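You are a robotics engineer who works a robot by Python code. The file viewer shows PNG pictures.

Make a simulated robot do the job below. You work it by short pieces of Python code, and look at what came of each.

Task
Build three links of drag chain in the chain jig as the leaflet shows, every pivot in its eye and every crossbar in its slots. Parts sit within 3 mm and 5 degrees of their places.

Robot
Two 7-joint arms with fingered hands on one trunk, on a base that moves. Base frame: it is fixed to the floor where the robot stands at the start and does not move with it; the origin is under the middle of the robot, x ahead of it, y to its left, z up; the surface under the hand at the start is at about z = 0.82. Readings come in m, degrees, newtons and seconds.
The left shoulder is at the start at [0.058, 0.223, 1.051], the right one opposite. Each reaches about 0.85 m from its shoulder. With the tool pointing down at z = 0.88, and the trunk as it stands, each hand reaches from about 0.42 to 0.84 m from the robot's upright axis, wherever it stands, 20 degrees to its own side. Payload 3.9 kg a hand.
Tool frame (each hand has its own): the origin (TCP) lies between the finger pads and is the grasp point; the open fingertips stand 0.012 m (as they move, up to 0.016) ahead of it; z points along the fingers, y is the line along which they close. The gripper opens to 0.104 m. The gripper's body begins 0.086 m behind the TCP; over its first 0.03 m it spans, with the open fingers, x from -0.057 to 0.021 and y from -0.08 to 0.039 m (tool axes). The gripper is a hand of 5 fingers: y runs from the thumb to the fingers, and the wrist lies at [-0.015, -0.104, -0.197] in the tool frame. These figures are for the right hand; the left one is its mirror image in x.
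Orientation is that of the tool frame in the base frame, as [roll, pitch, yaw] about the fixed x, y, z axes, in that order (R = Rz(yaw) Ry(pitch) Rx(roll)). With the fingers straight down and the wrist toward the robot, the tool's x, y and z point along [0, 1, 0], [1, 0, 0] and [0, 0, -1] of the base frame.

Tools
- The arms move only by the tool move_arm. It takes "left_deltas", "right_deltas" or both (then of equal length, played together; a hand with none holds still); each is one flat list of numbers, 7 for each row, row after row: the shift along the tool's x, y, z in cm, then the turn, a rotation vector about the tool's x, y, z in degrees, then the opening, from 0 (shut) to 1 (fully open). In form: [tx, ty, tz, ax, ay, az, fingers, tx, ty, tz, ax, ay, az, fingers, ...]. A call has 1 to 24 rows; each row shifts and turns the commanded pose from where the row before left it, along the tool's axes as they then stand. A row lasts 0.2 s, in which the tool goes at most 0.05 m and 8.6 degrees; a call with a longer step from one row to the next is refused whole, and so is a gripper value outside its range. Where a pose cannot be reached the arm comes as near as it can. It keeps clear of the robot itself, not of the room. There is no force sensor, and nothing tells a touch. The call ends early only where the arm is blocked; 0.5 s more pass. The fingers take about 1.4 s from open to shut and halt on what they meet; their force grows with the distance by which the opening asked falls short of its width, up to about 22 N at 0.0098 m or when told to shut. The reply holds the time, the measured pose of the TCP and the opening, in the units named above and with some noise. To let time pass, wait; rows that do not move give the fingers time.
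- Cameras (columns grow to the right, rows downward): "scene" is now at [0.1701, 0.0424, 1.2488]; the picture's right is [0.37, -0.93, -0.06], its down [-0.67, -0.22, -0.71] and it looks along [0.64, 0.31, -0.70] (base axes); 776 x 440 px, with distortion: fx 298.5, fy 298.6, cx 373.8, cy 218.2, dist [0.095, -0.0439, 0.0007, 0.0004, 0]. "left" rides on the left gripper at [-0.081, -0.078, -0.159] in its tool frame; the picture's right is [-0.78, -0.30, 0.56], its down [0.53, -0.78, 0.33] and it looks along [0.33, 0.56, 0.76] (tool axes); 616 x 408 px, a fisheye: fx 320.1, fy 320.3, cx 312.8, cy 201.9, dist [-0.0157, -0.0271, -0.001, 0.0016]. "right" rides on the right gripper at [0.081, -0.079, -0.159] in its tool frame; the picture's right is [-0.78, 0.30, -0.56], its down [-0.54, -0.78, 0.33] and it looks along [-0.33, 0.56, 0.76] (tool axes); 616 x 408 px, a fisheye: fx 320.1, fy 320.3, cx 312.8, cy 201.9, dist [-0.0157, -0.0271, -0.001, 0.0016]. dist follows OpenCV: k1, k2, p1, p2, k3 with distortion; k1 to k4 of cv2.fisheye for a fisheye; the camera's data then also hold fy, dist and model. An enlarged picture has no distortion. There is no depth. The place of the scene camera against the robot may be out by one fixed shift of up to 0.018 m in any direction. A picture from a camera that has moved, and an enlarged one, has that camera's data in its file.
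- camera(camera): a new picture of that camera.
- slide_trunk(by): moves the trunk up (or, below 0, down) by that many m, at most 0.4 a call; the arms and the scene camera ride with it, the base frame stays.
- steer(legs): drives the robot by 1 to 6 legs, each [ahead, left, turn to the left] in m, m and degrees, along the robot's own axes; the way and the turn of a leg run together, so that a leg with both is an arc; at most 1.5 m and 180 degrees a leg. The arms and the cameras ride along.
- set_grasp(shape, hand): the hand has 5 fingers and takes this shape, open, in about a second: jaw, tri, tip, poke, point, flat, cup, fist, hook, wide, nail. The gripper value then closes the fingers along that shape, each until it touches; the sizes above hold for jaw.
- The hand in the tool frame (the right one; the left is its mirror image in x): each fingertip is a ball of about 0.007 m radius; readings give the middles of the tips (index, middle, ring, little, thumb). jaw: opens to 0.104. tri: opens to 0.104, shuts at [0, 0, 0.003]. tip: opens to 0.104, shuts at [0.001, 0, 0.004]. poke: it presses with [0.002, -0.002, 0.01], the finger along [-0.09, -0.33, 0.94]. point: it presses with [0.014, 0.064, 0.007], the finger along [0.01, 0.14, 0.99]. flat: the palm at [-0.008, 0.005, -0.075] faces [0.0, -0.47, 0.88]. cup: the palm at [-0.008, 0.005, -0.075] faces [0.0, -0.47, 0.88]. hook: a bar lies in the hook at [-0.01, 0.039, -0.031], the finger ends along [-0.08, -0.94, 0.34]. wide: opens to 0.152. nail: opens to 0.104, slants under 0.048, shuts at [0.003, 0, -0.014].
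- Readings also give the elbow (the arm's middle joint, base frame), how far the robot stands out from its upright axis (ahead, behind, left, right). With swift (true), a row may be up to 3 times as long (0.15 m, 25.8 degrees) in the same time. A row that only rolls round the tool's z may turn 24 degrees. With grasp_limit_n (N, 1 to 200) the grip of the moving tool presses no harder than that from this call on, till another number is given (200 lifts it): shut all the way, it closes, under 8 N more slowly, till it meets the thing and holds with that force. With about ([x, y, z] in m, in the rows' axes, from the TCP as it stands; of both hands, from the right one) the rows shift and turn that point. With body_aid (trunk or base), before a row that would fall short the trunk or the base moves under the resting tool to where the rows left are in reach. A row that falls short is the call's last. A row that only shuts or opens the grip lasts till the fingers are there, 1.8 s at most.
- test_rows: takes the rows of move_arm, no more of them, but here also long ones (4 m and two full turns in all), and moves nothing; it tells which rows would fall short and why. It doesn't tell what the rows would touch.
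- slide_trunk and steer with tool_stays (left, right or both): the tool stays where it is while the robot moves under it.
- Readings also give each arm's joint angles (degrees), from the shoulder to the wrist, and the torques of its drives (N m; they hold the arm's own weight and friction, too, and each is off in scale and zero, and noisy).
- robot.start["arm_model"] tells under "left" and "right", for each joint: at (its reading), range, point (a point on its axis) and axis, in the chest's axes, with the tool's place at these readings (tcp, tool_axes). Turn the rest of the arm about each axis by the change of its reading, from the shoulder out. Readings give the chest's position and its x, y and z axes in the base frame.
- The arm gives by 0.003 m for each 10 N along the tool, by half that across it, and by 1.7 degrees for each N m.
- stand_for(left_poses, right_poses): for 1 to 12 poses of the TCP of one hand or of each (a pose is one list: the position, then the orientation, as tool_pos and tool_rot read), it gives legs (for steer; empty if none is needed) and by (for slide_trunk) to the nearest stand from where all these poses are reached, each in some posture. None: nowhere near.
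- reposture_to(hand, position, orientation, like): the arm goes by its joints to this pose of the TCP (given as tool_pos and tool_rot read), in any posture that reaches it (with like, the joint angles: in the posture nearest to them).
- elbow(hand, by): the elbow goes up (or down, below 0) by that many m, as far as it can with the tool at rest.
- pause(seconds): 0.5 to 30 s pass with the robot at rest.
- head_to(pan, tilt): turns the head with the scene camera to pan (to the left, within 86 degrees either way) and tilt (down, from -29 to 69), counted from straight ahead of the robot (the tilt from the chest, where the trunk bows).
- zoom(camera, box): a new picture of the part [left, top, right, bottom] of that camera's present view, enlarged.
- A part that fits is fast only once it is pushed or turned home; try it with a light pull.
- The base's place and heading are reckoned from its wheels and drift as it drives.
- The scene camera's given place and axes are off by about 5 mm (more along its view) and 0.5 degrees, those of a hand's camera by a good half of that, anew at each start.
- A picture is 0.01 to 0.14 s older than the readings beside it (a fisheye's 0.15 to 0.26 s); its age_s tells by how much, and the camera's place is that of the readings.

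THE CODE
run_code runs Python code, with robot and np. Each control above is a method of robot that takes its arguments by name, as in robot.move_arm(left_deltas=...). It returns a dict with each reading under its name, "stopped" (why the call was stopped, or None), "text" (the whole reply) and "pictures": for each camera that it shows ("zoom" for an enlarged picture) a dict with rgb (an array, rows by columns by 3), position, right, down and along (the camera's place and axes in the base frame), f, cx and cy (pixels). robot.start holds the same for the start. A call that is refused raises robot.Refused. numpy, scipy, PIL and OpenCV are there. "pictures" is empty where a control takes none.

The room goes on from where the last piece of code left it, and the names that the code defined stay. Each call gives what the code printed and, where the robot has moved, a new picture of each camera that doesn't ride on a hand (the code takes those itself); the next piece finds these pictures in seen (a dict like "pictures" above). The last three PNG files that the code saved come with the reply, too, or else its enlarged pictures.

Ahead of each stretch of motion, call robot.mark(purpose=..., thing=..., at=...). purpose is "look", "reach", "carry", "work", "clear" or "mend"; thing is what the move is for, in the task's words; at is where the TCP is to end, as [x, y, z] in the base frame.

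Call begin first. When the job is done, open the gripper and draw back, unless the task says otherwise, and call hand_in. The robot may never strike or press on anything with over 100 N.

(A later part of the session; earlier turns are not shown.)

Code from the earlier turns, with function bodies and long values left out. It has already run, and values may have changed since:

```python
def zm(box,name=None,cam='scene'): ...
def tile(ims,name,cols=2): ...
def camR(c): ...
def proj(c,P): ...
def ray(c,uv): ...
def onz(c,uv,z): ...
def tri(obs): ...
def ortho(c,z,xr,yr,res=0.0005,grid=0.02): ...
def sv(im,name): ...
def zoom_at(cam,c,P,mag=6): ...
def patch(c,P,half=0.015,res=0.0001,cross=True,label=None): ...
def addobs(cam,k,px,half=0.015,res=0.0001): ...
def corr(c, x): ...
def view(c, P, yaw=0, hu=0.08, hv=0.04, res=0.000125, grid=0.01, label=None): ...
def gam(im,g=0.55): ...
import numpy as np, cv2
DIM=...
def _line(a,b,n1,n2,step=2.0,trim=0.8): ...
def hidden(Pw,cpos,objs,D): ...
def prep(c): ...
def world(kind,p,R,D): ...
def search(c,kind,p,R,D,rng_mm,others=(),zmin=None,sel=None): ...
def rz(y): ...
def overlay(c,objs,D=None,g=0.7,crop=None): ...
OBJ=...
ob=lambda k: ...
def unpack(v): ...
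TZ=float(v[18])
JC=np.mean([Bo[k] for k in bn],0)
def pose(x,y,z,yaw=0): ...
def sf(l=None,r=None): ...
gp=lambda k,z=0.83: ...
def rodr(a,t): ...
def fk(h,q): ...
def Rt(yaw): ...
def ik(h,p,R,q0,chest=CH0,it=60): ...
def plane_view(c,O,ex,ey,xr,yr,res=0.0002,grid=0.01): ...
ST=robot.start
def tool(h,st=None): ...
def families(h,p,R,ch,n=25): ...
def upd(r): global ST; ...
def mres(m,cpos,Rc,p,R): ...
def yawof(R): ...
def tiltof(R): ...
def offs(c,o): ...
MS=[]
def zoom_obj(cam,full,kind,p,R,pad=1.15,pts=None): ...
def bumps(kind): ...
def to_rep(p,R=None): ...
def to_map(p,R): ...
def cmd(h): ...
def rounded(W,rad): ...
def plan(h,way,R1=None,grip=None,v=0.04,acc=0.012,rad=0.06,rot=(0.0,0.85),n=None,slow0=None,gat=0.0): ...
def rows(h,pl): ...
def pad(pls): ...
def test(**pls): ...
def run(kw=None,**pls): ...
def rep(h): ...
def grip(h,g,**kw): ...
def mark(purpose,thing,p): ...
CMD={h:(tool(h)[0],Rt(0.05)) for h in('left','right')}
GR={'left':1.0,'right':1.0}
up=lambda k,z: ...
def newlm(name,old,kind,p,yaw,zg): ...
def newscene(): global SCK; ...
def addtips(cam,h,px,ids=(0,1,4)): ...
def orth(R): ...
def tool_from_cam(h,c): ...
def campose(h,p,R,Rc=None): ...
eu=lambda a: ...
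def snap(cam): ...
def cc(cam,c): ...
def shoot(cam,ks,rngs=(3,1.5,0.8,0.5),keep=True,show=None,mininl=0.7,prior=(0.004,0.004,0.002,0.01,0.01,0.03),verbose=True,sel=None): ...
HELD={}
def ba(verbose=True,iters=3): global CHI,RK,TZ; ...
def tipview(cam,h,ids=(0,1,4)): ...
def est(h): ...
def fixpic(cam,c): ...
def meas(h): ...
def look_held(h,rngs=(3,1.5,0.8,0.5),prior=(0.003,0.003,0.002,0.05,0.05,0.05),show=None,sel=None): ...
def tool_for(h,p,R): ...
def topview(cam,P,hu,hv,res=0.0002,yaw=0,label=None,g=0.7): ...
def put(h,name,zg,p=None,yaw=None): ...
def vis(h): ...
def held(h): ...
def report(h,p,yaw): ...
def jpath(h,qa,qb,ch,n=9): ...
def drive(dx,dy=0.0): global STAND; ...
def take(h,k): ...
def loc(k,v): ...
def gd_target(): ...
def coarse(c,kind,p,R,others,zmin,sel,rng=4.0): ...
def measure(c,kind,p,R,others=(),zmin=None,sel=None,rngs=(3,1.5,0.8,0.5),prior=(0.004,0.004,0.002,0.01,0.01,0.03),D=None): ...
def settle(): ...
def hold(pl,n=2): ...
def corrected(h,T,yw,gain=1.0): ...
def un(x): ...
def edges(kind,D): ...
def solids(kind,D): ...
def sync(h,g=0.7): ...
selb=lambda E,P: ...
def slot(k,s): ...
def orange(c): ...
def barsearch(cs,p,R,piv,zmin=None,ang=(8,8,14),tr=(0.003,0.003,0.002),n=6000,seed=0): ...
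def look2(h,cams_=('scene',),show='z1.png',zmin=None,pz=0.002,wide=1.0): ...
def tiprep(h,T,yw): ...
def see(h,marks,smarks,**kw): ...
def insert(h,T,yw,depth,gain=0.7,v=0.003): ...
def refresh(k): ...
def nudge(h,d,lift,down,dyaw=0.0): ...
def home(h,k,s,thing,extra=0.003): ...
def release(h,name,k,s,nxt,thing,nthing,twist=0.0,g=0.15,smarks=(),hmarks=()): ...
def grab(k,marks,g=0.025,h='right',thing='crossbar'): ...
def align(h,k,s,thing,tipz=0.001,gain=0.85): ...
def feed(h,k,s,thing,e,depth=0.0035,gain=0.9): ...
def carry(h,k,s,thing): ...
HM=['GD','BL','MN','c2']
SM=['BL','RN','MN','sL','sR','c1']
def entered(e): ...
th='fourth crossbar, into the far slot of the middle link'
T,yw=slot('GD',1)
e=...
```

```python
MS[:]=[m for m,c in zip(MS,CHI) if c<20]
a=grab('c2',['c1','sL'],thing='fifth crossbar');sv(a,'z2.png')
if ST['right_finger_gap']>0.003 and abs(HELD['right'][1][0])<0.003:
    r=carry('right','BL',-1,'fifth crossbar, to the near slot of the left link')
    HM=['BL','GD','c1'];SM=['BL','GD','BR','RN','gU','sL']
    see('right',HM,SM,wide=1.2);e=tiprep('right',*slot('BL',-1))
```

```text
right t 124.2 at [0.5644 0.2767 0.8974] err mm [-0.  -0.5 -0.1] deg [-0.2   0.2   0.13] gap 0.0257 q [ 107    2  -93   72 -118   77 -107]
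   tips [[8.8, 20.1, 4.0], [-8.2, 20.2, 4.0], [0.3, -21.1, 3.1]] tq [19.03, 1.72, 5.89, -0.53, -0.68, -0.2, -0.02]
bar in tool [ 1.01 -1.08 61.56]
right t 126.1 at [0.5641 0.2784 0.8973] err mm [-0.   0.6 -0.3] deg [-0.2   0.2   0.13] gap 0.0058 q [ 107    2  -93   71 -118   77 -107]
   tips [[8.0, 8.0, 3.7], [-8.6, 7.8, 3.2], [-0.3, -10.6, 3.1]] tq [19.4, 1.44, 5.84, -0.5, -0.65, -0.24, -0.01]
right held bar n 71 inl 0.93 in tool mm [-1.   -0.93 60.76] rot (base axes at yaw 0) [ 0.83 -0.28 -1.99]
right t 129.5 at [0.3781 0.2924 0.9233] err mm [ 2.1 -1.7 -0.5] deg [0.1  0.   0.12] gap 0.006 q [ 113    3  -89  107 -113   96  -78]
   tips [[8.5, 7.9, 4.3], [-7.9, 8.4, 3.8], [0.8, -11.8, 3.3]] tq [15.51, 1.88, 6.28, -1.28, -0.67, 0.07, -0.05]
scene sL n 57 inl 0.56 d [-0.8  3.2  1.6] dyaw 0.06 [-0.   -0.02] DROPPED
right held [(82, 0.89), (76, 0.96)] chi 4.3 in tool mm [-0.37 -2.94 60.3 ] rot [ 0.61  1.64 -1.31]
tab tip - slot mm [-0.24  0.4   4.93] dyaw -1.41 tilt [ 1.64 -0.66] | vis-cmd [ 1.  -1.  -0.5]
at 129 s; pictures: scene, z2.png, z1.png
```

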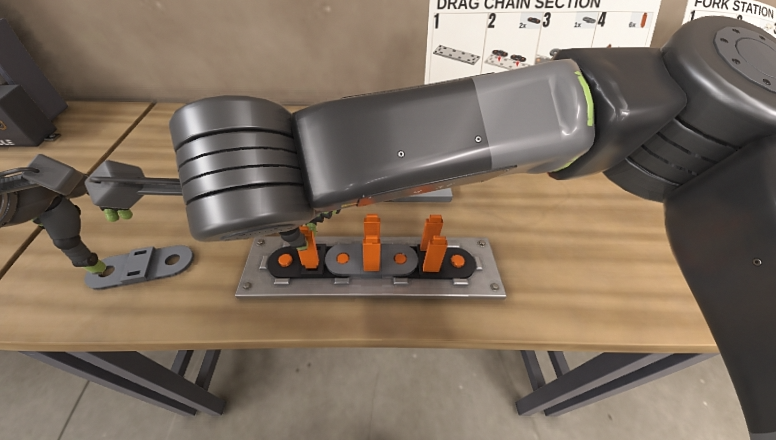

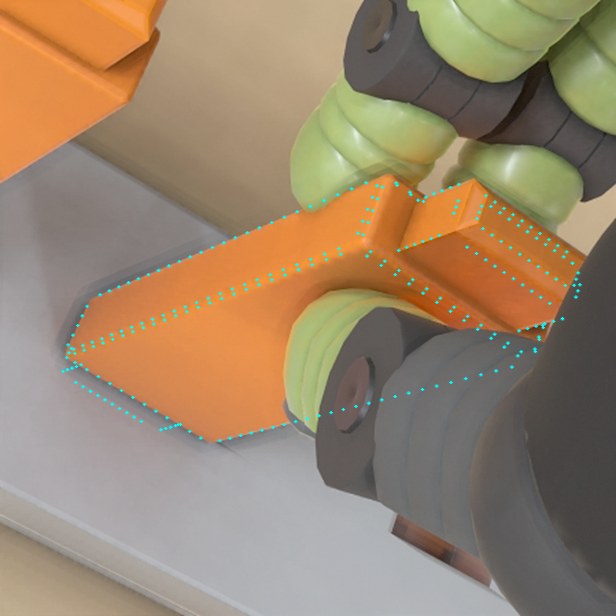

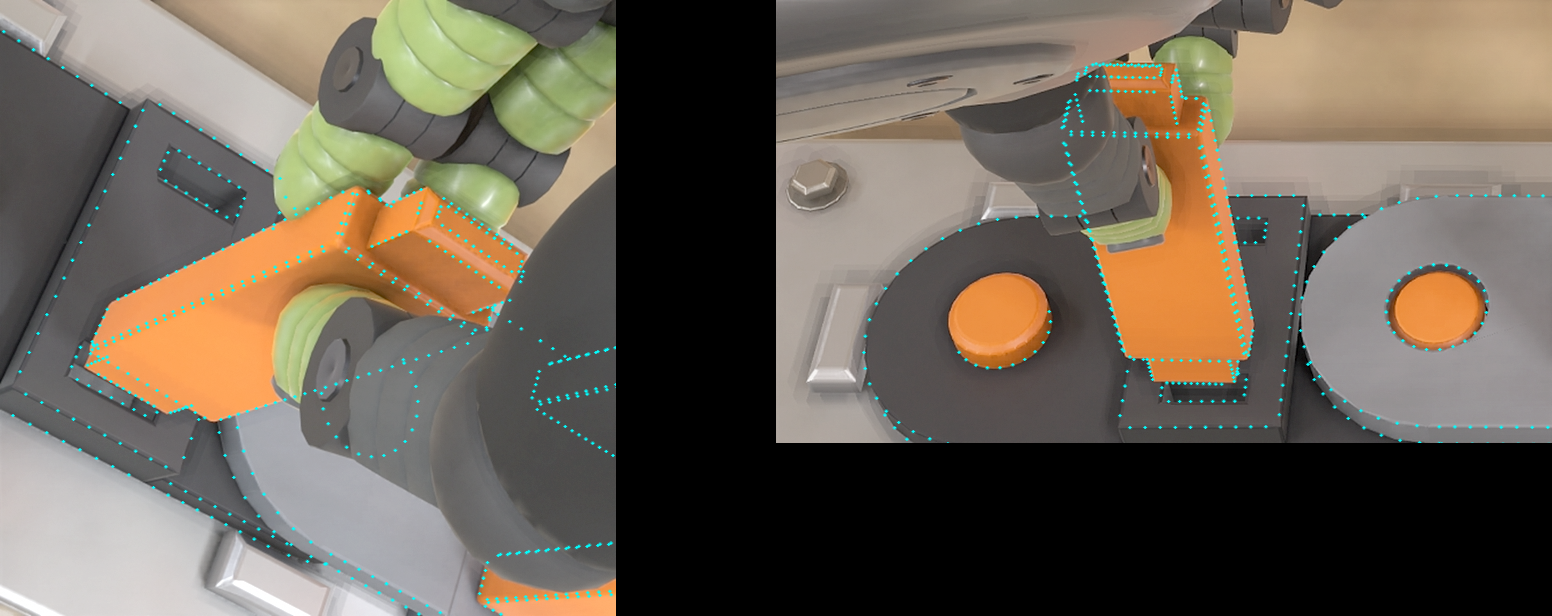

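```python
SM=['BL','GD','BR','RN','gU']
th='fifth crossbar, into the near slot of the left link';T,yw=slot('BL',-1)
r=align('right','BL',-1,th,gain=0.7)
see('right',HM,SM,wide=0.7,show='z3.png');e=tiprep('right',*slot('BL',-1))
kind,q,R=held('right')
if np.abs(e[:2]).max()<0.0016 and abs(yawof(R)-yw)<2.2 and e[2]>0:
    r=feed('right','BL',-1,th,e)
    see('right',HM,SM,wide=0.7,zmin=T[2]+0.0003,pz=0.003,show='z2.png');e=tiprep('right',*slot('BL',-1))
    if entered(e):
        r=home('right','BL',-1,th)
        see('right',HM,SM,wide=0.5,zmin=T[2]+0.0001,pz=0.004);e=report('right',*slot('BL',-1))
```

```text
right t 130.5 at [0.3766 0.2931 0.9192] err mm [ 1.7 -0.8 -0.8] deg [-0.14  0.24  0.03] gap 0.0059 q [ 113    3  -90  108 -114   96  -78]
   tips [[8.1, 7.6, 3.5], [-8.9, 8.3, 3.5], [0.8, -11.8, 3.3]] tq [14.82, 1.23, 6.21, -1.08, -0.72, 0.15, 0.02]
right held [(73, 0.9), (81, 0.95)] chi 10.0 in tool mm [-0.17 -2.64 59.86] rot [ 0.86  0.71 -3.24]
tab tip - slot mm [-0.16 -0.02  1.69] dyaw -2.35 tilt [-0.21 -0.33] | vis-cmd [ 0.7 -1.1 -0.3]
at 130 s; pictures: scene, z3.png
```

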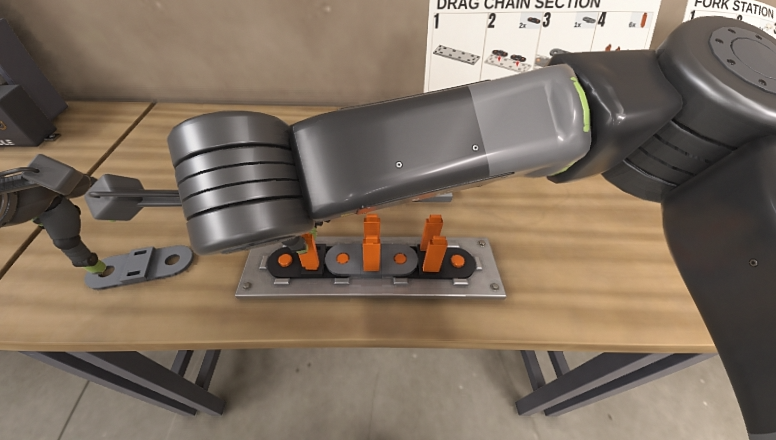

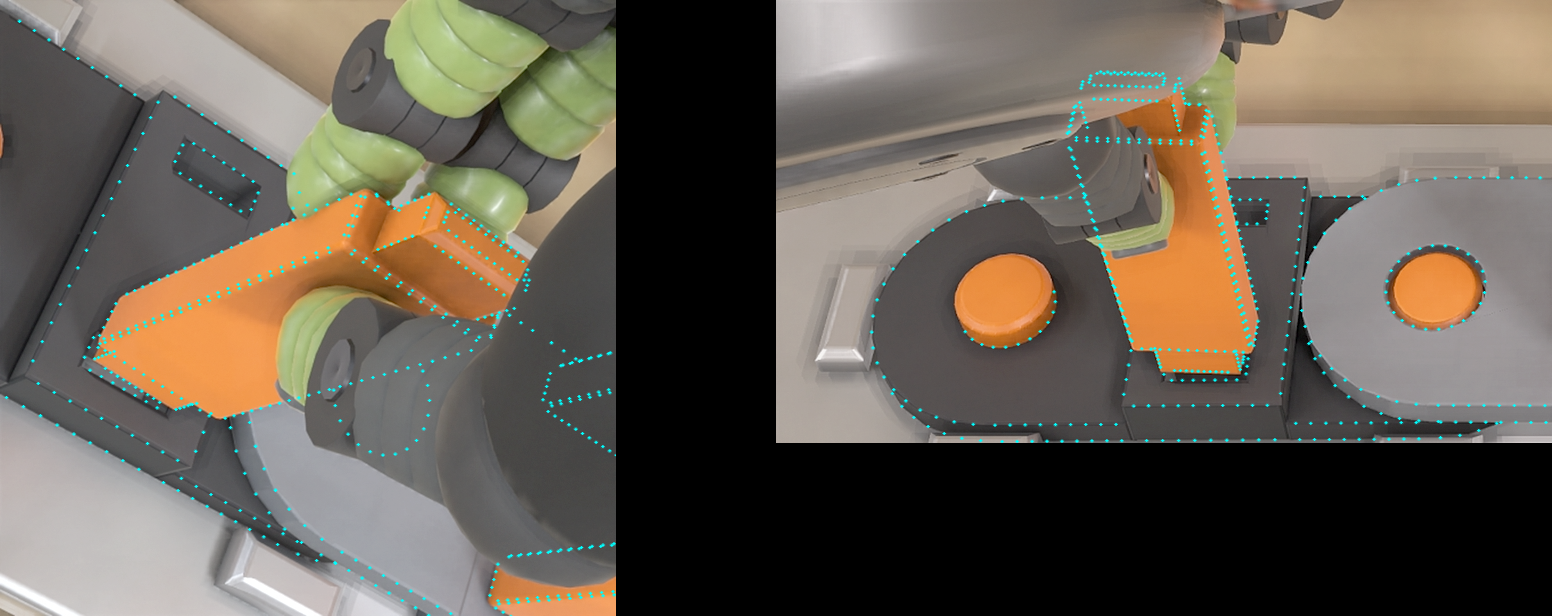

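```python
def feed(h,k,s,thing,e,depth=0.0035,gain=0.9):
    T,yw=slot(k,s);kind,q,R=held(h);p=vis(h)[0];tip=q+R@[0,0,-DIM['tl']/1000];dy=yw-yawof(R);dR=rz(0.8*dy if abs(dy)>0.8 else 0)
    pc,Rc=cmd(h);d=np.r_[-e[:2]*gain,0]+(tip-p)-dR@(tip-p);dz=e[2]+depth;R1=to_rep(JC,dR@Rc)[1];g=GR[h]
    pl=[(to_rep(pc+d+[0,0,-dz*f]),R1,g) for f in(0.15,0.55,1.0)];mark('work',thing,pc+d-[0,0,dz])
    return run(**{h:hold(pl,2)})
r=feed('right','BL',-1,th,e)
see('right',HM,SM,wide=0.7,zmin=T[2]+0.0003,pz=0.003,show='z2.png');e=tiprep('right',*slot('BL',-1))
if entered(e):
    r=home('right','BL',-1,th)
    see('right',HM,SM,wide=0.5,zmin=T[2]+0.0001,pz=0.004);e=report('right',*slot('BL',-1))
```

```text
right t 131.5 at [0.3765 0.2933 0.9146] err mm [ 1.2 -0.4  0.4] deg [-0.32 -0.18 -0.15] gap 0.0058 q [ 112    3  -90  109 -115   95  -79]
   tips [[8.1, 7.6, 3.5], [-8.9, 8.3, 3.5], [0.8, -11.8, 3.3]] tq [14.81, 1.06, 6.27, -1.4, -0.68, 0.15, -0.01]
right held [(59, 0.93), (57, 1.0)] chi 0.6 in tool mm [-0.8  -2.42 60.69] rot [ 0.61  0.89 -3.19]
tab tip - slot mm [ 0.34  0.13 -4.04] dyaw -0.60 tilt [-0.38  0.03] | vis-cmd [ 0.4 -0.1  0. ]
right t 133.2 at [0.3755 0.2928 0.907 ] err mm [-0.6 -0.7  3.1] deg [-0.22 -0.17 -0.15] gap 0.0044 q [ 112    3  -91  109 -116   94  -78]
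   tips [[9.5, 7.7, 3.8], [-8.9, 8.3, 3.5], [0.1, -12.0, 3.9]] tq [12.96, 1.52, 4.53, -0.29, -0.2, 0.02, -0.06]
right held [(62, 0.97), (52, 0.98)] chi 1.1 in tool mm [-0.92 -3.06 60.  ] rot [ 0.64  1.36 -1.42]
held - target mm [-0.08 -0.38  0.15] dyaw 1.15 tilt [0.07 0.  ] | vis-cmd [ 0.4 -0.5  2.5]
at 133 s; pictures: scene, z2.png, z1.png
```

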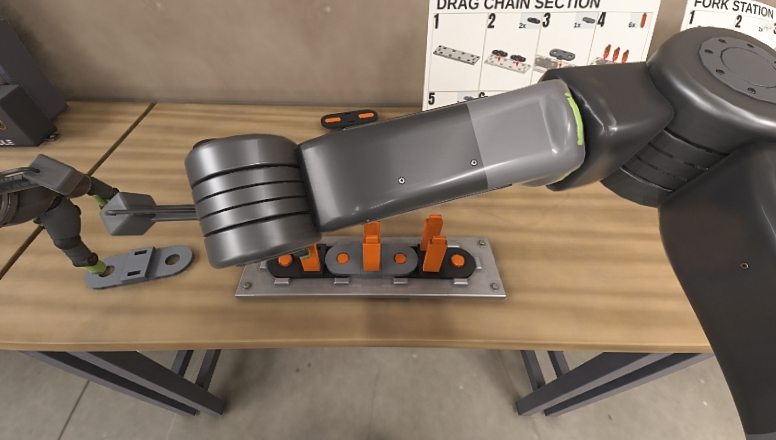

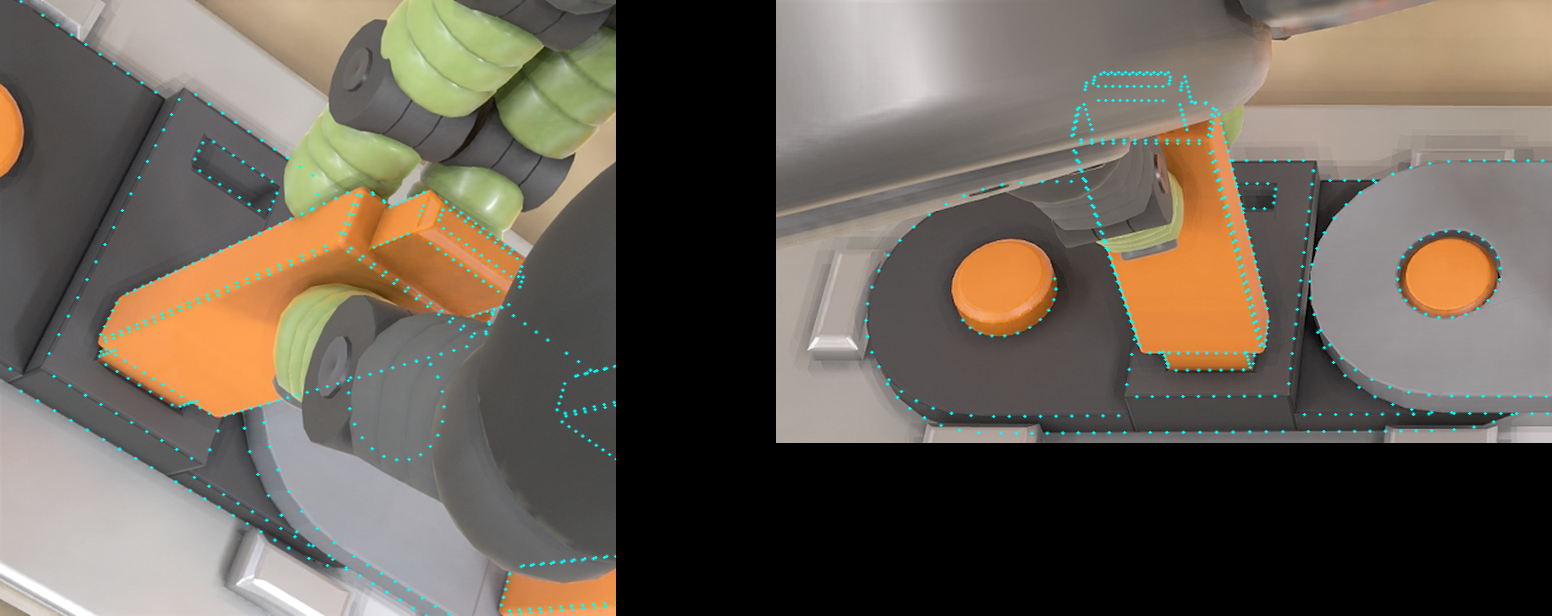

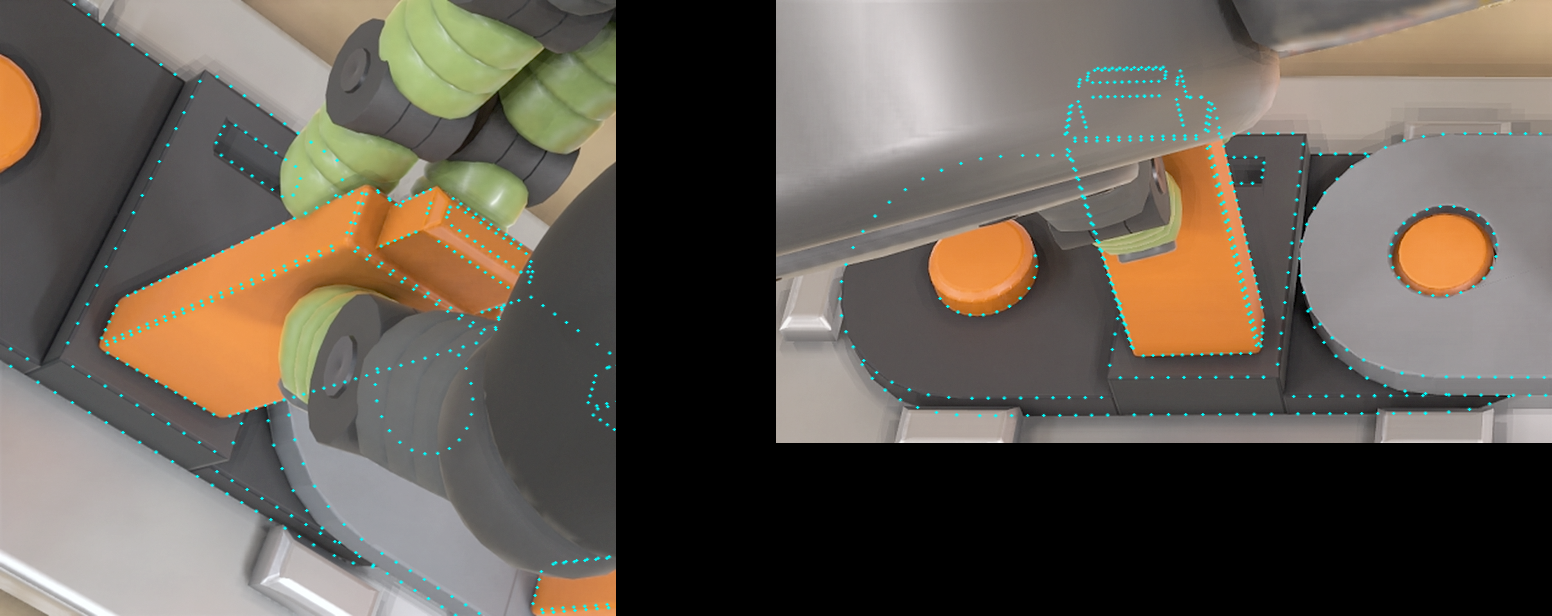

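```python
release('right','LN','BL',-1,'c1','fifth crossbar','sixth crossbar',-1.0,g=0.18,smarks=['LN','MN','RN','GD','BL','gU'],hmarks=['c1','sL'])
a=grab('c1',['sL'],thing='sixth crossbar');sv(a,'z2.png')
if ST['right_finger_gap']>0.003 and abs(HELD['right'][1][0])<0.003:
    r=carry('right','BL',1,'sixth crossbar, to the far slot of the left link')
    HM=['BL','GD','LN'];SM=['BL','GD','BR','RN','LN','gU']
    see('right',HM,SM,wide=1.2,show='z3.png');e=tiprep('right',*slot('BL',1))
```

```text
right t 135.0 at [0.377  0.2927 0.906 ] err mm [ 1.7 -1.6  0.2] deg [ 0.28 -0.14  0.15] gap 0.0185 q [ 112    3  -91  109 -116   94  -77]
   tips [[8.0, 16.2, 4.4], [-9.6, 15.8, 3.6], [0.3, -17.4, 3.3]] tq [15.52, 1.42, 5.83, -1.03, -0.67, 0.11, -0.01]
right t 138.0 at [0.5647 0.3271 0.9444] err mm [ 1.2  0.2 -1.3] deg [-0.1  -0.1   0.02] gap 0.0247 q [ 111   -8  -91   59 -113   80 -111]
   tips [[7.8, 19.5, 3.7], [-9.1, 20.3, 3.6], [0.8, -20.8, 2.2]] tq [18.64, 2.72, 4.8, -0.59, -0.71, -0.39, 0.03]
scene LN n 97 inl 1.00 d [-0.4 -0.7  0.6] dyaw 1.18 [0.2  0.01] 
scene MN n 63 inl 1.00 d [-0.4 -0.1  0.6] dyaw -0.03 [0.21 0.06] 
scene RN n 97 inl 1.00 d [-0.2 -0.   0.2] dyaw 0.01 [ 0.13 -0.08] 
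scene GD n 186 inl 0.94 d [-0.  -0.2  0.1] dyaw -0.07 [-0.13  0.02] 
scene BL n 128 inl 0.95 d [ 0.3  0.1 -0.5] dyaw -0.03 [-0.11  0.11] 
scene gU n 253 inl 0.94 d [-0.8 -1.1  1.2] dyaw -0.05 [-0.09  0.1 ] 
right c1 n 91 inl 0.95 d [-0.2  0.4 -0.3] dyaw 0.14 [-0.03  0.02] 
right sL n 180 inl 0.99 d [ 0.1  0.3 -1.3] dyaw -0.04 [0.2  0.15] 
chi2 med/max 1.3 19.6 [] TZ 0.8203 RK 0.8365 off 3 [ 0.49 -4.33] -0.281
  cal {'left': ([-2.5, 0.1, -1.4], [0.15, -0.31, 0.1]), 'right': ([0.3, 1.8, -2.2], [0.18, -0.17, 0.27])}
LN ['bar', array([0.3749, 0.2911, 0.8464]), 1.9703471093482678]
BR ['bu', array([0.3943, 0.1112, 0.8324]), -0.7353945008012606]
GD ['gd', array([0.3945, 0.2015, 0.8324]), 0.04962357639947354]
BL ['bu', array([0.3941, 0.2919, 0.8324]), 0.7067575931985864]
right t 139.7 at [0.5642 0.3265 0.8973] err mm [-0.5 -1.  -0.3] deg [-0.1  -0.2   0.02] gap 0.0247 q [ 108   -7  -93   62 -117   78 -108]
   tips [[7.8, 19.5, 3.7], [-9.1, 20.3, 3.6], [0.8, -20.8, 2.2]] tq [18.79, 1.19, 4.88, -0.98, -0.65, -0.37, -0.07]
bar in tool [ 0.68 -0.74 61.34]
right t 141.2 at [0.5642 0.3266 0.8973] err mm [-0.4 -0.8 -0.4] deg [-0.1  -0.1   0.02] gap 0.0067 q [ 108   -7  -93   62 -117   78 -108]
   tips [[9.4, 8.6, 3.6], [-8.3, 10.7, 2.8], [-0.6, -9.9, 1.8]] tq [19.37, 1.77, 5.24, -0.34, -0.67, -0.25, -0.06]
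right held bar n 62 inl 0.85 in tool mm [-0.55 -0.66 60.63] rot (base axes at yaw 0) [-0.45  1.46  0.47]
right t 144.0 at [0.4155 0.2919 0.9234] err mm [ 0.8 -2.7  0. ] deg [-0.1  -0.1   0.24] gap 0.0066 q [ 113    3  -89  101 -114   94  -82]
   tips [[7.0, 8.9, 4.4], [-8.3, 9.3, 4.0], [-0.6, -9.9, 1.8]] tq [16.07, 1.6, 6.55, -1.3, -0.7, 0.0, -0.04]
right held [(92, 0.88), (52, 0.96)] chi 1.3 in tool mm [ 0.54 -2.21 60.2 ] rot [0.43 2.05 0.24]
tab tip - slot mm [-0.23  0.38  4.92] dyaw -1.44 tilt [ 1.97 -0.47] | vis-cmd [ 0.3 -1.4 -0.5]
at 144 s; pictures: scene, z1.png, z2.png, z3.png
```

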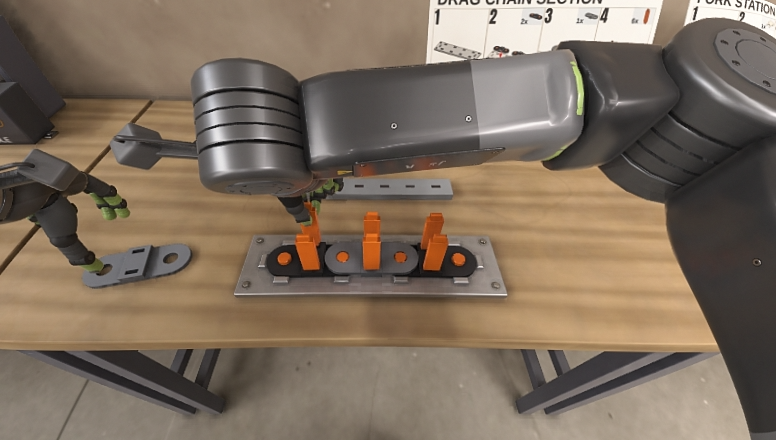

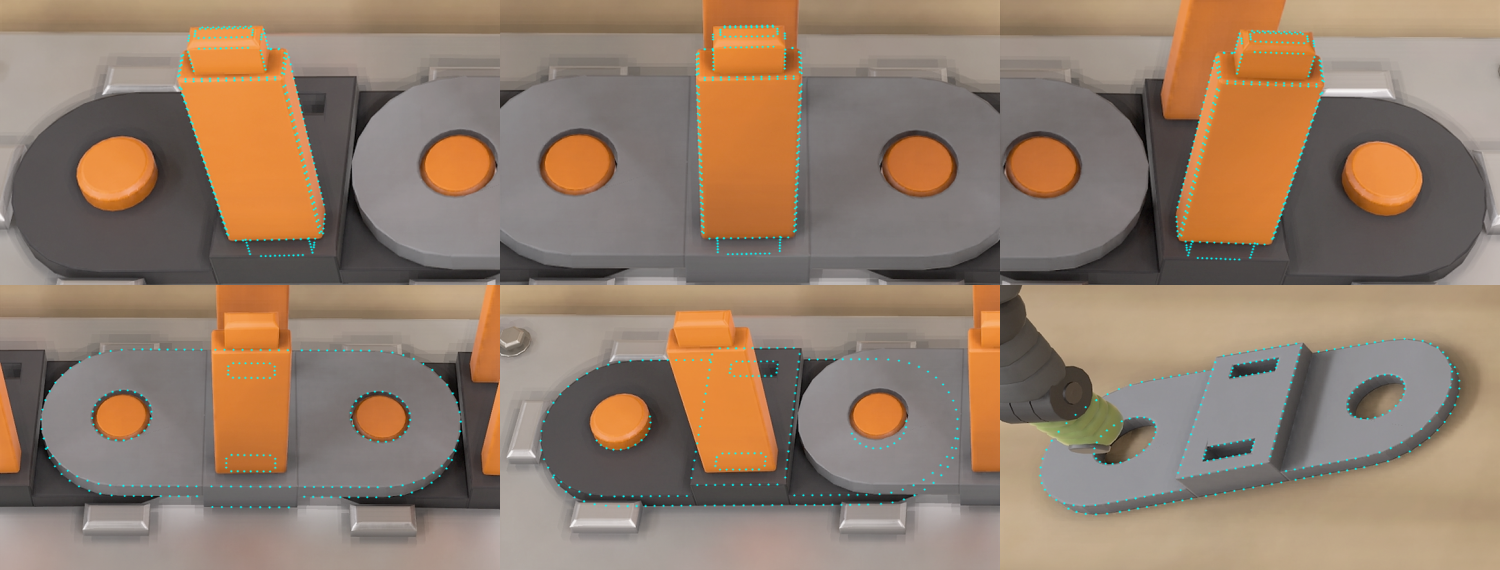

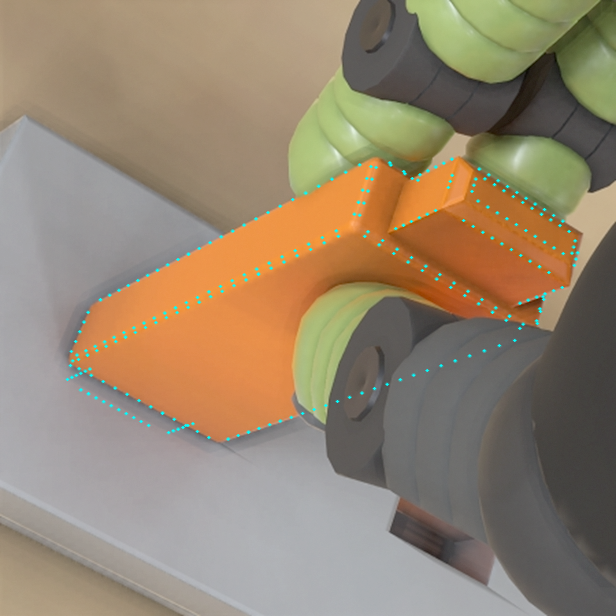

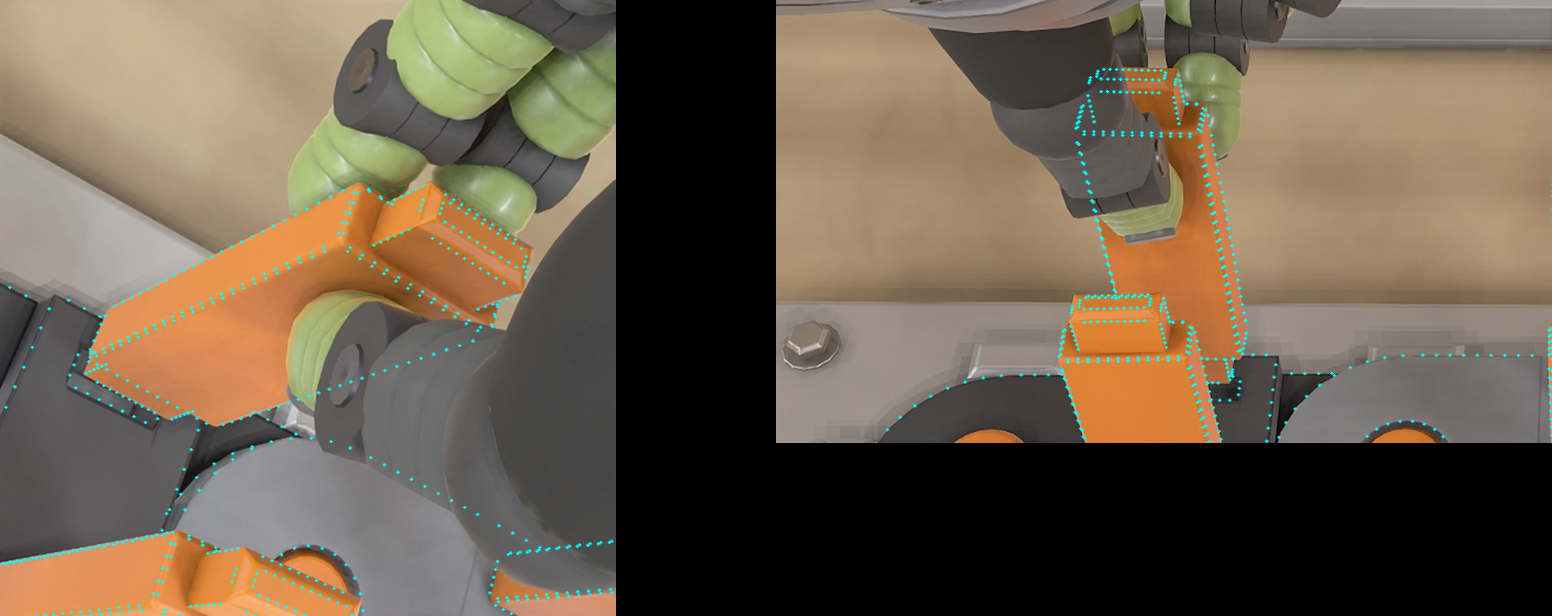

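```python
th='sixth crossbar, into the far slot of the left link';T,yw=slot('BL',1)
r=align('right','BL',1,th,gain=0.7)
see('right',HM,SM,wide=0.7,show='z3.png');e=tiprep('right',*slot('BL',1))
kind,q,R=held('right')
if np.abs(e[:2]).max()<0.0016 and abs(yawof(R)-yw)<3.5 and e[2]>0:
    r=feed('right','BL',1,th,e)
    see('right',HM,SM,wide=0.7,zmin=T[2]+0.0003,pz=0.003,show=None);e=tiprep('right',*slot('BL',1))
    if entered(e):
        r=home('right','BL',1,th)
        see('right',HM,SM,wide=0.5,zmin=T[2]+0.0001,pz=0.004);e=report('right',*slot('BL',1))
```

```text
right t 144.9 at [0.4139 0.2922 0.9191] err mm [ 0.7 -2.2 -0.7] deg [ 0.4   0.19 -0.08] gap 0.0066 q [ 113    3  -90  102 -115   94  -82]
   tips [[7.0, 8.9, 4.4], [-8.3, 9.3, 4.0], [-0.6, -9.9, 1.8]] tq [15.62, 1.63, 6.24, -0.97, -0.68, 0.12, -0.03]
right held [(80, 0.9), (49, 0.98)] chi 1.0 in tool mm [ 0.47 -2.2  60.4 ] rot [ 0.51  2.19 -0.15]
tab tip - slot mm [-1.17  0.45  1.46] dyaw -1.07 tilt [ 1.04 -0.52] | vis-cmd [-0.5 -1.3  0.2]
right t 146.0 at [0.4142 0.292  0.9144] err mm [-0.9 -1.9 -0.3] deg [0.19 0.29 0.07] gap 0.0066 q [ 112    4  -90  103 -116   93  -82]
   tips [[7.0, 8.9, 4.4], [-8.3, 9.3, 4.0], [-0.6, -9.9, 1.8]] tq [15.15, 1.78, 6.19, -0.74, -0.75, 0.05, -0.03]
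right held [(60, 0.92), (44, 0.93)] chi 0.8 in tool mm [ 0.19 -2.18 60.43] rot [0.3  2.37 0.21]
tab tip - slot mm [-0.16  0.08 -4.38] dyaw 0.26 tilt [ 1.29 -0.19] | vis-cmd [-0.4 -0.8 -0.7]
right t 147.3 at [0.414  0.2923 0.905 ] err mm [ 0.3 -1.6  1.3] deg [0.3  0.09 0.07] gap 0.0067 q [ 111    4  -91  103 -117   92  -82]
   tips [[7.0, 8.9, 4.4], [-8.3, 9.3, 4.0], [-0.6, -9.9, 1.8]] tq [14.39, 0.64, 5.06, -0.62, -0.28, -0.12, -0.1]
right held [(61, 0.79), (41, 0.85)] chi 6.0 in tool mm [ 0.18 -1.65 60.29] rot [0.24 1.66 0.97]
held - target mm [-0.23  0.22 -0.57] dyaw 1.00 tilt [ 0.38 -0.13] | vis-cmd [-0.7 -0.8  1.6]
at 147 s; pictures: scene, z3.png, z1.png
```

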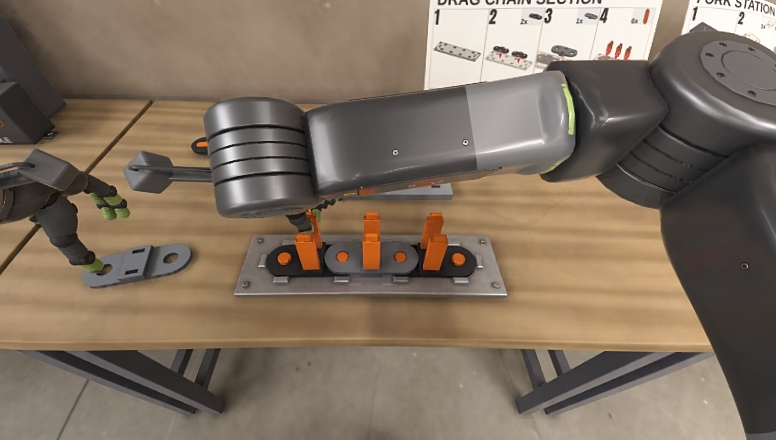

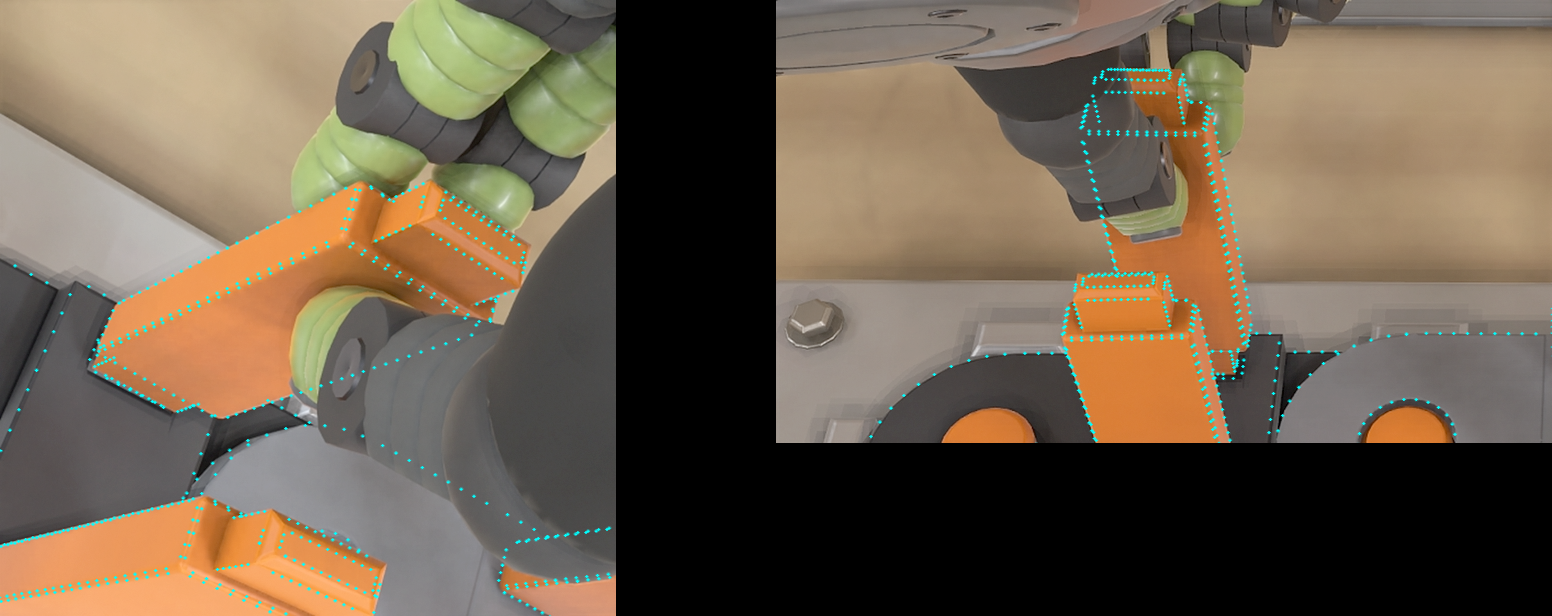

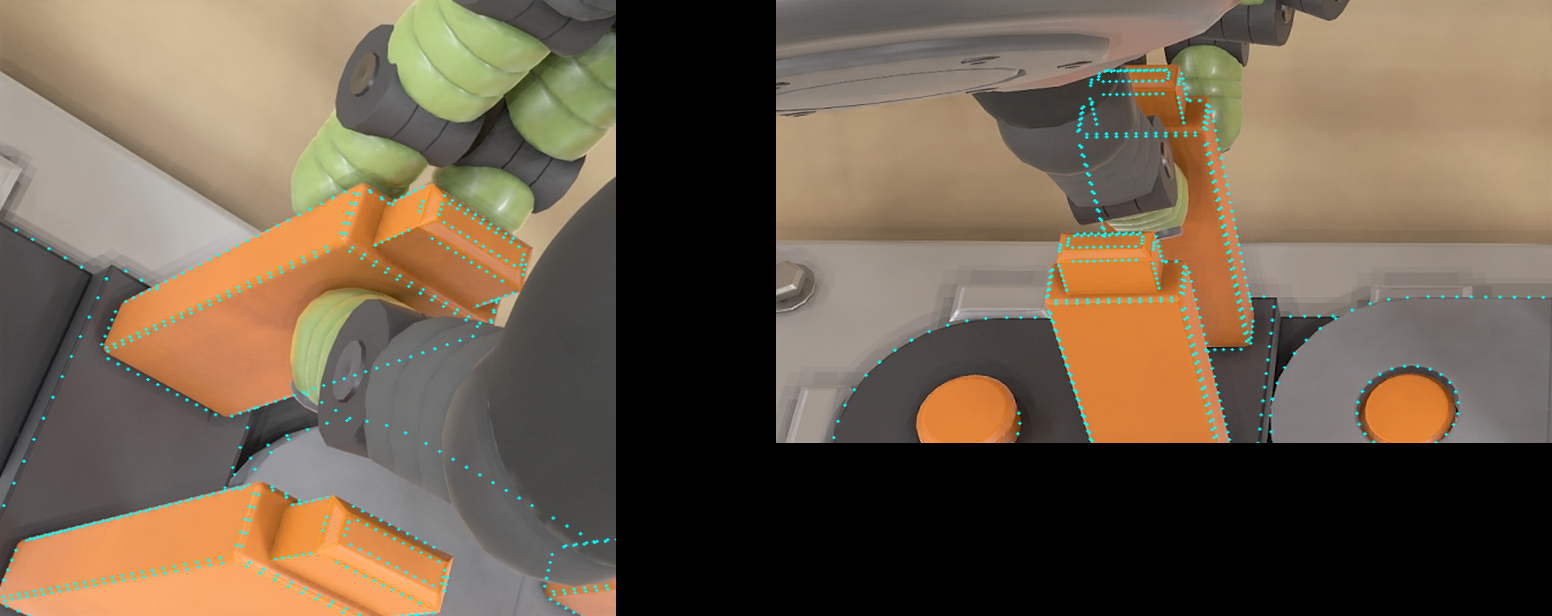

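```python
h='right';T,yw=slot('BL',1);pc,Rc=cmd(h);a=pc+[0,0,0.002];R1=to_rep(JC,rz(-0.8)@Rc)[1];park=np.array([0.42,-0.03,0.985])
mark('clear','sixth crossbar',park)
run(right=[(to_rep(a),R1,GR[h]),(to_rep(a),R1,0.15)])
HELD.pop(h);newlm('LF',None,'bar',T,yw,'bars');p0=cmd(h)[0]
pr=plan(h,[np.r_[p0[:2],0.985],park],Rt(15),0.72,rad=0.022,v=0.04,acc=0.011,rot=(0.3,0.95),gat=0.25)
sync('left');gz=TZ+0.013;tp=up('gU',gz)
pl=plan('left',[tp],Rt(OBJ['gU'][2]),v=0.015,acc=0.006);pl=[(*CMD['left'],GR['left'])]*(len(pr)-len(pl))+pl
test(left=pl,right=pr)
mark('reach','grey plate with its boss up',tp)
run(left=hold(pl,2),right=hold(pr,2))
bars=['RN','RF','MN','MF','LN','LF']
newscene();o=shoot('scene',bars+['BR','GD','BL','sL','sR'],verbose=True);o=shoot('right',bars+['BR','GD'],show='z1.png');o=shoot('left',['gU'],show='z2.png');ba()
for j in bars+['BR','GD','BL']: print(j,OBJ[j][1],round(OBJ[j][2],2))
take('left','gU');print(HELD['left'][1]*1000)
```

```text
right t 148.8 at [0.414  0.2923 0.906 ] err mm [ 0.2 -1.6 -0.8] deg [0.1  0.19 0.17] gap 0.0165 q [ 112    3  -91  103 -116   93  -81]
   tips [[8.1, 13.7, 4.1], [-8.5, 14.8, 3.8], [0.6, -14.9, 2.8]] tq [15.69, 1.94, 6.29, -0.91, -0.7, 0.12, -0.02]
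{'left': 14, 'right': 14} every row is in reach
left fingertips at the last pose, as now bent (base frame): [[0.438, 0.568, 0.829], [0.434, 0.586, 0.829], [0.381, 0.589, 0.889], [0.376, 0.599, 0.894], [0.35, 0.556, 0.83]]
right fingertips at the last pose, as now bent (base frame): [[0.432, -0.015, 0.98], [0.438, -0.031, 0.98], [0.421, -0.053, 1.042], [0.423, -0.064, 1.05], [0.407, -0.031, 0.981]]
left t 152.9 at [0.396  0.5614 0.8335] err mm [ 2.5 -1.1  0.3] deg [ 0.27  0.17 -0.09] gap 0.0752 q [ 99  86 -93 129  55 -68  64]
   tips [[-8.8, 43.5, 4.2], [9.0, 43.5, 4.1], [0.6, -45.1, 2.6]] tq [6.74, 0.07, 6.79, 0.57, -0.73, 0.3, -0.09]
right t 152.9 at [ 0.4203 -0.031   0.9843] err mm [ 0.7 -2.  -1.4] deg [ 0.03 -0.1  -0.08] gap 0.073 q [ 111   64  -76  122  -99   81 -136]
   tips [[8.4, 44.1, 3.7], [-8.6, 44.2, 3.8], [-0.9, -46.6, 2.7]] tq [11.24, -1.64, 6.0, -1.37, -0.51, -0.56, -0.03]
scene RN n 97 inl 0.98 d [-0.2  0.1  0.5] dyaw -0.09 [ 0.13 -0.04] 
scene RF n 55 inl 0.98 d [ 1.5 -0.5 -1.4] dyaw 0.14 [-0.03 -0.03] 
scene MN n 54 inl 0.98 d [-0.3  0.   0.4] dyaw 0.11 [0.23 0.02] 
scene MF n 20 inl 1.00 d [ 0.8 -0.4  0.6] dyaw 0.12 [-0.    0.11] DROPPED
scene LN n 97 inl 0.99 d [-0.4 -0.1  0.7] dyaw -0.17 [0.19 0.09] 
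scene LF n 65 inl 1.00 d [ 0.7  0.2 -0.3] dyaw 0.19 [0.21 0.13] 
scene BR n 127 inl 0.93 d [-1.   0.5  1.6] dyaw -0.03 [0.15 0.21] 
scene GD n 185 inl 0.94 d [-0.  -0.   0.4] dyaw -0.03 [-0.3  0. ] 
scene BL n 122 inl 0.93 d [ 0.2  0.1 -0.1] dyaw -0.02 [-0.09  0.09] 
scene sL n 183 inl 0.90 d [-0.1 -0.2  0.2] dyaw -0.07 [0.03 0.09] 
scene sR n 183 inl 0.85 d [-0.1 -0.1  0.3] dyaw -0.04 [ 0.02 -0.02] 
right RN n 70 inl 0.93 d [0.2 0.  0.3] dyaw -0.10 [0.13 0.11] 
right RF n 71 inl 1.00 d [-0.  -0.1  0.8] dyaw -0.98 [0.03 0.04] 
right MN n 95 inl 1.00 d [-0.  -0.2  0.9] dyaw -0.17 [0.05 0.08] 
right MF n 92 inl 0.98 d [ 0.5  0.2 -0.3] dyaw -0.27 [0.12 0.09] 
right LN n 96 inl 0.99 d [-0.  -0.   0.8] dyaw 0.19 [0.06 0.  ] 
right LF n 95 inl 0.98 d [0.2 0.3 0.4] dyaw 0.01 [0.1  0.19] 
right BR n 135 inl 0.94 d [0.2 0.1 0.3] dyaw 0.12 [-0.33  0.11] 
right GD n 144 inl 0.96 d [0.2 0.1 0.4] dyaw 0.02 [-0.11  0.07] 
left gU n 190 inl 0.96 d [ 0.5  0.5 -0.4] dyaw 0.14 [ 0.04 -0.63] 
chi2 med/max 1.4 23.3 [('right@84.9', 'BR', 21), ('right@147.3', 'BL', 23)] TZ 0.8203 RK 0.8365 off 3 [ 0.47 -4.34] -0.286
  cal {'left': ([-2.6, 0.1, -1.5], [0.15, -0.31, 0.1]), 'right': ([0.3, 1.8, -2.3], [0.18, -0.16, 0.28])}
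RN [0.3751 0.1111 0.8464] -2.05
RF [0.4131 0.1112 0.8464] 0.42
MN [0.3757 0.2014 0.8464] 1.35
MF [0.4137 0.2012 0.8464] -0.31
LN [0.3749 0.2913 0.8464] 2.06
LF [0.4133 0.2922 0.8464] 0.65
BR [0.3943 0.1113 0.8324] -0.74
GD [0.3945 0.2015 0.8324] 0.03
BL [0.3941 0.2919 0.8324] 0.71
[ 1.0134 -0.5568 13.4679]
at 153 s; pictures: scene, z1.png, z2.png
```

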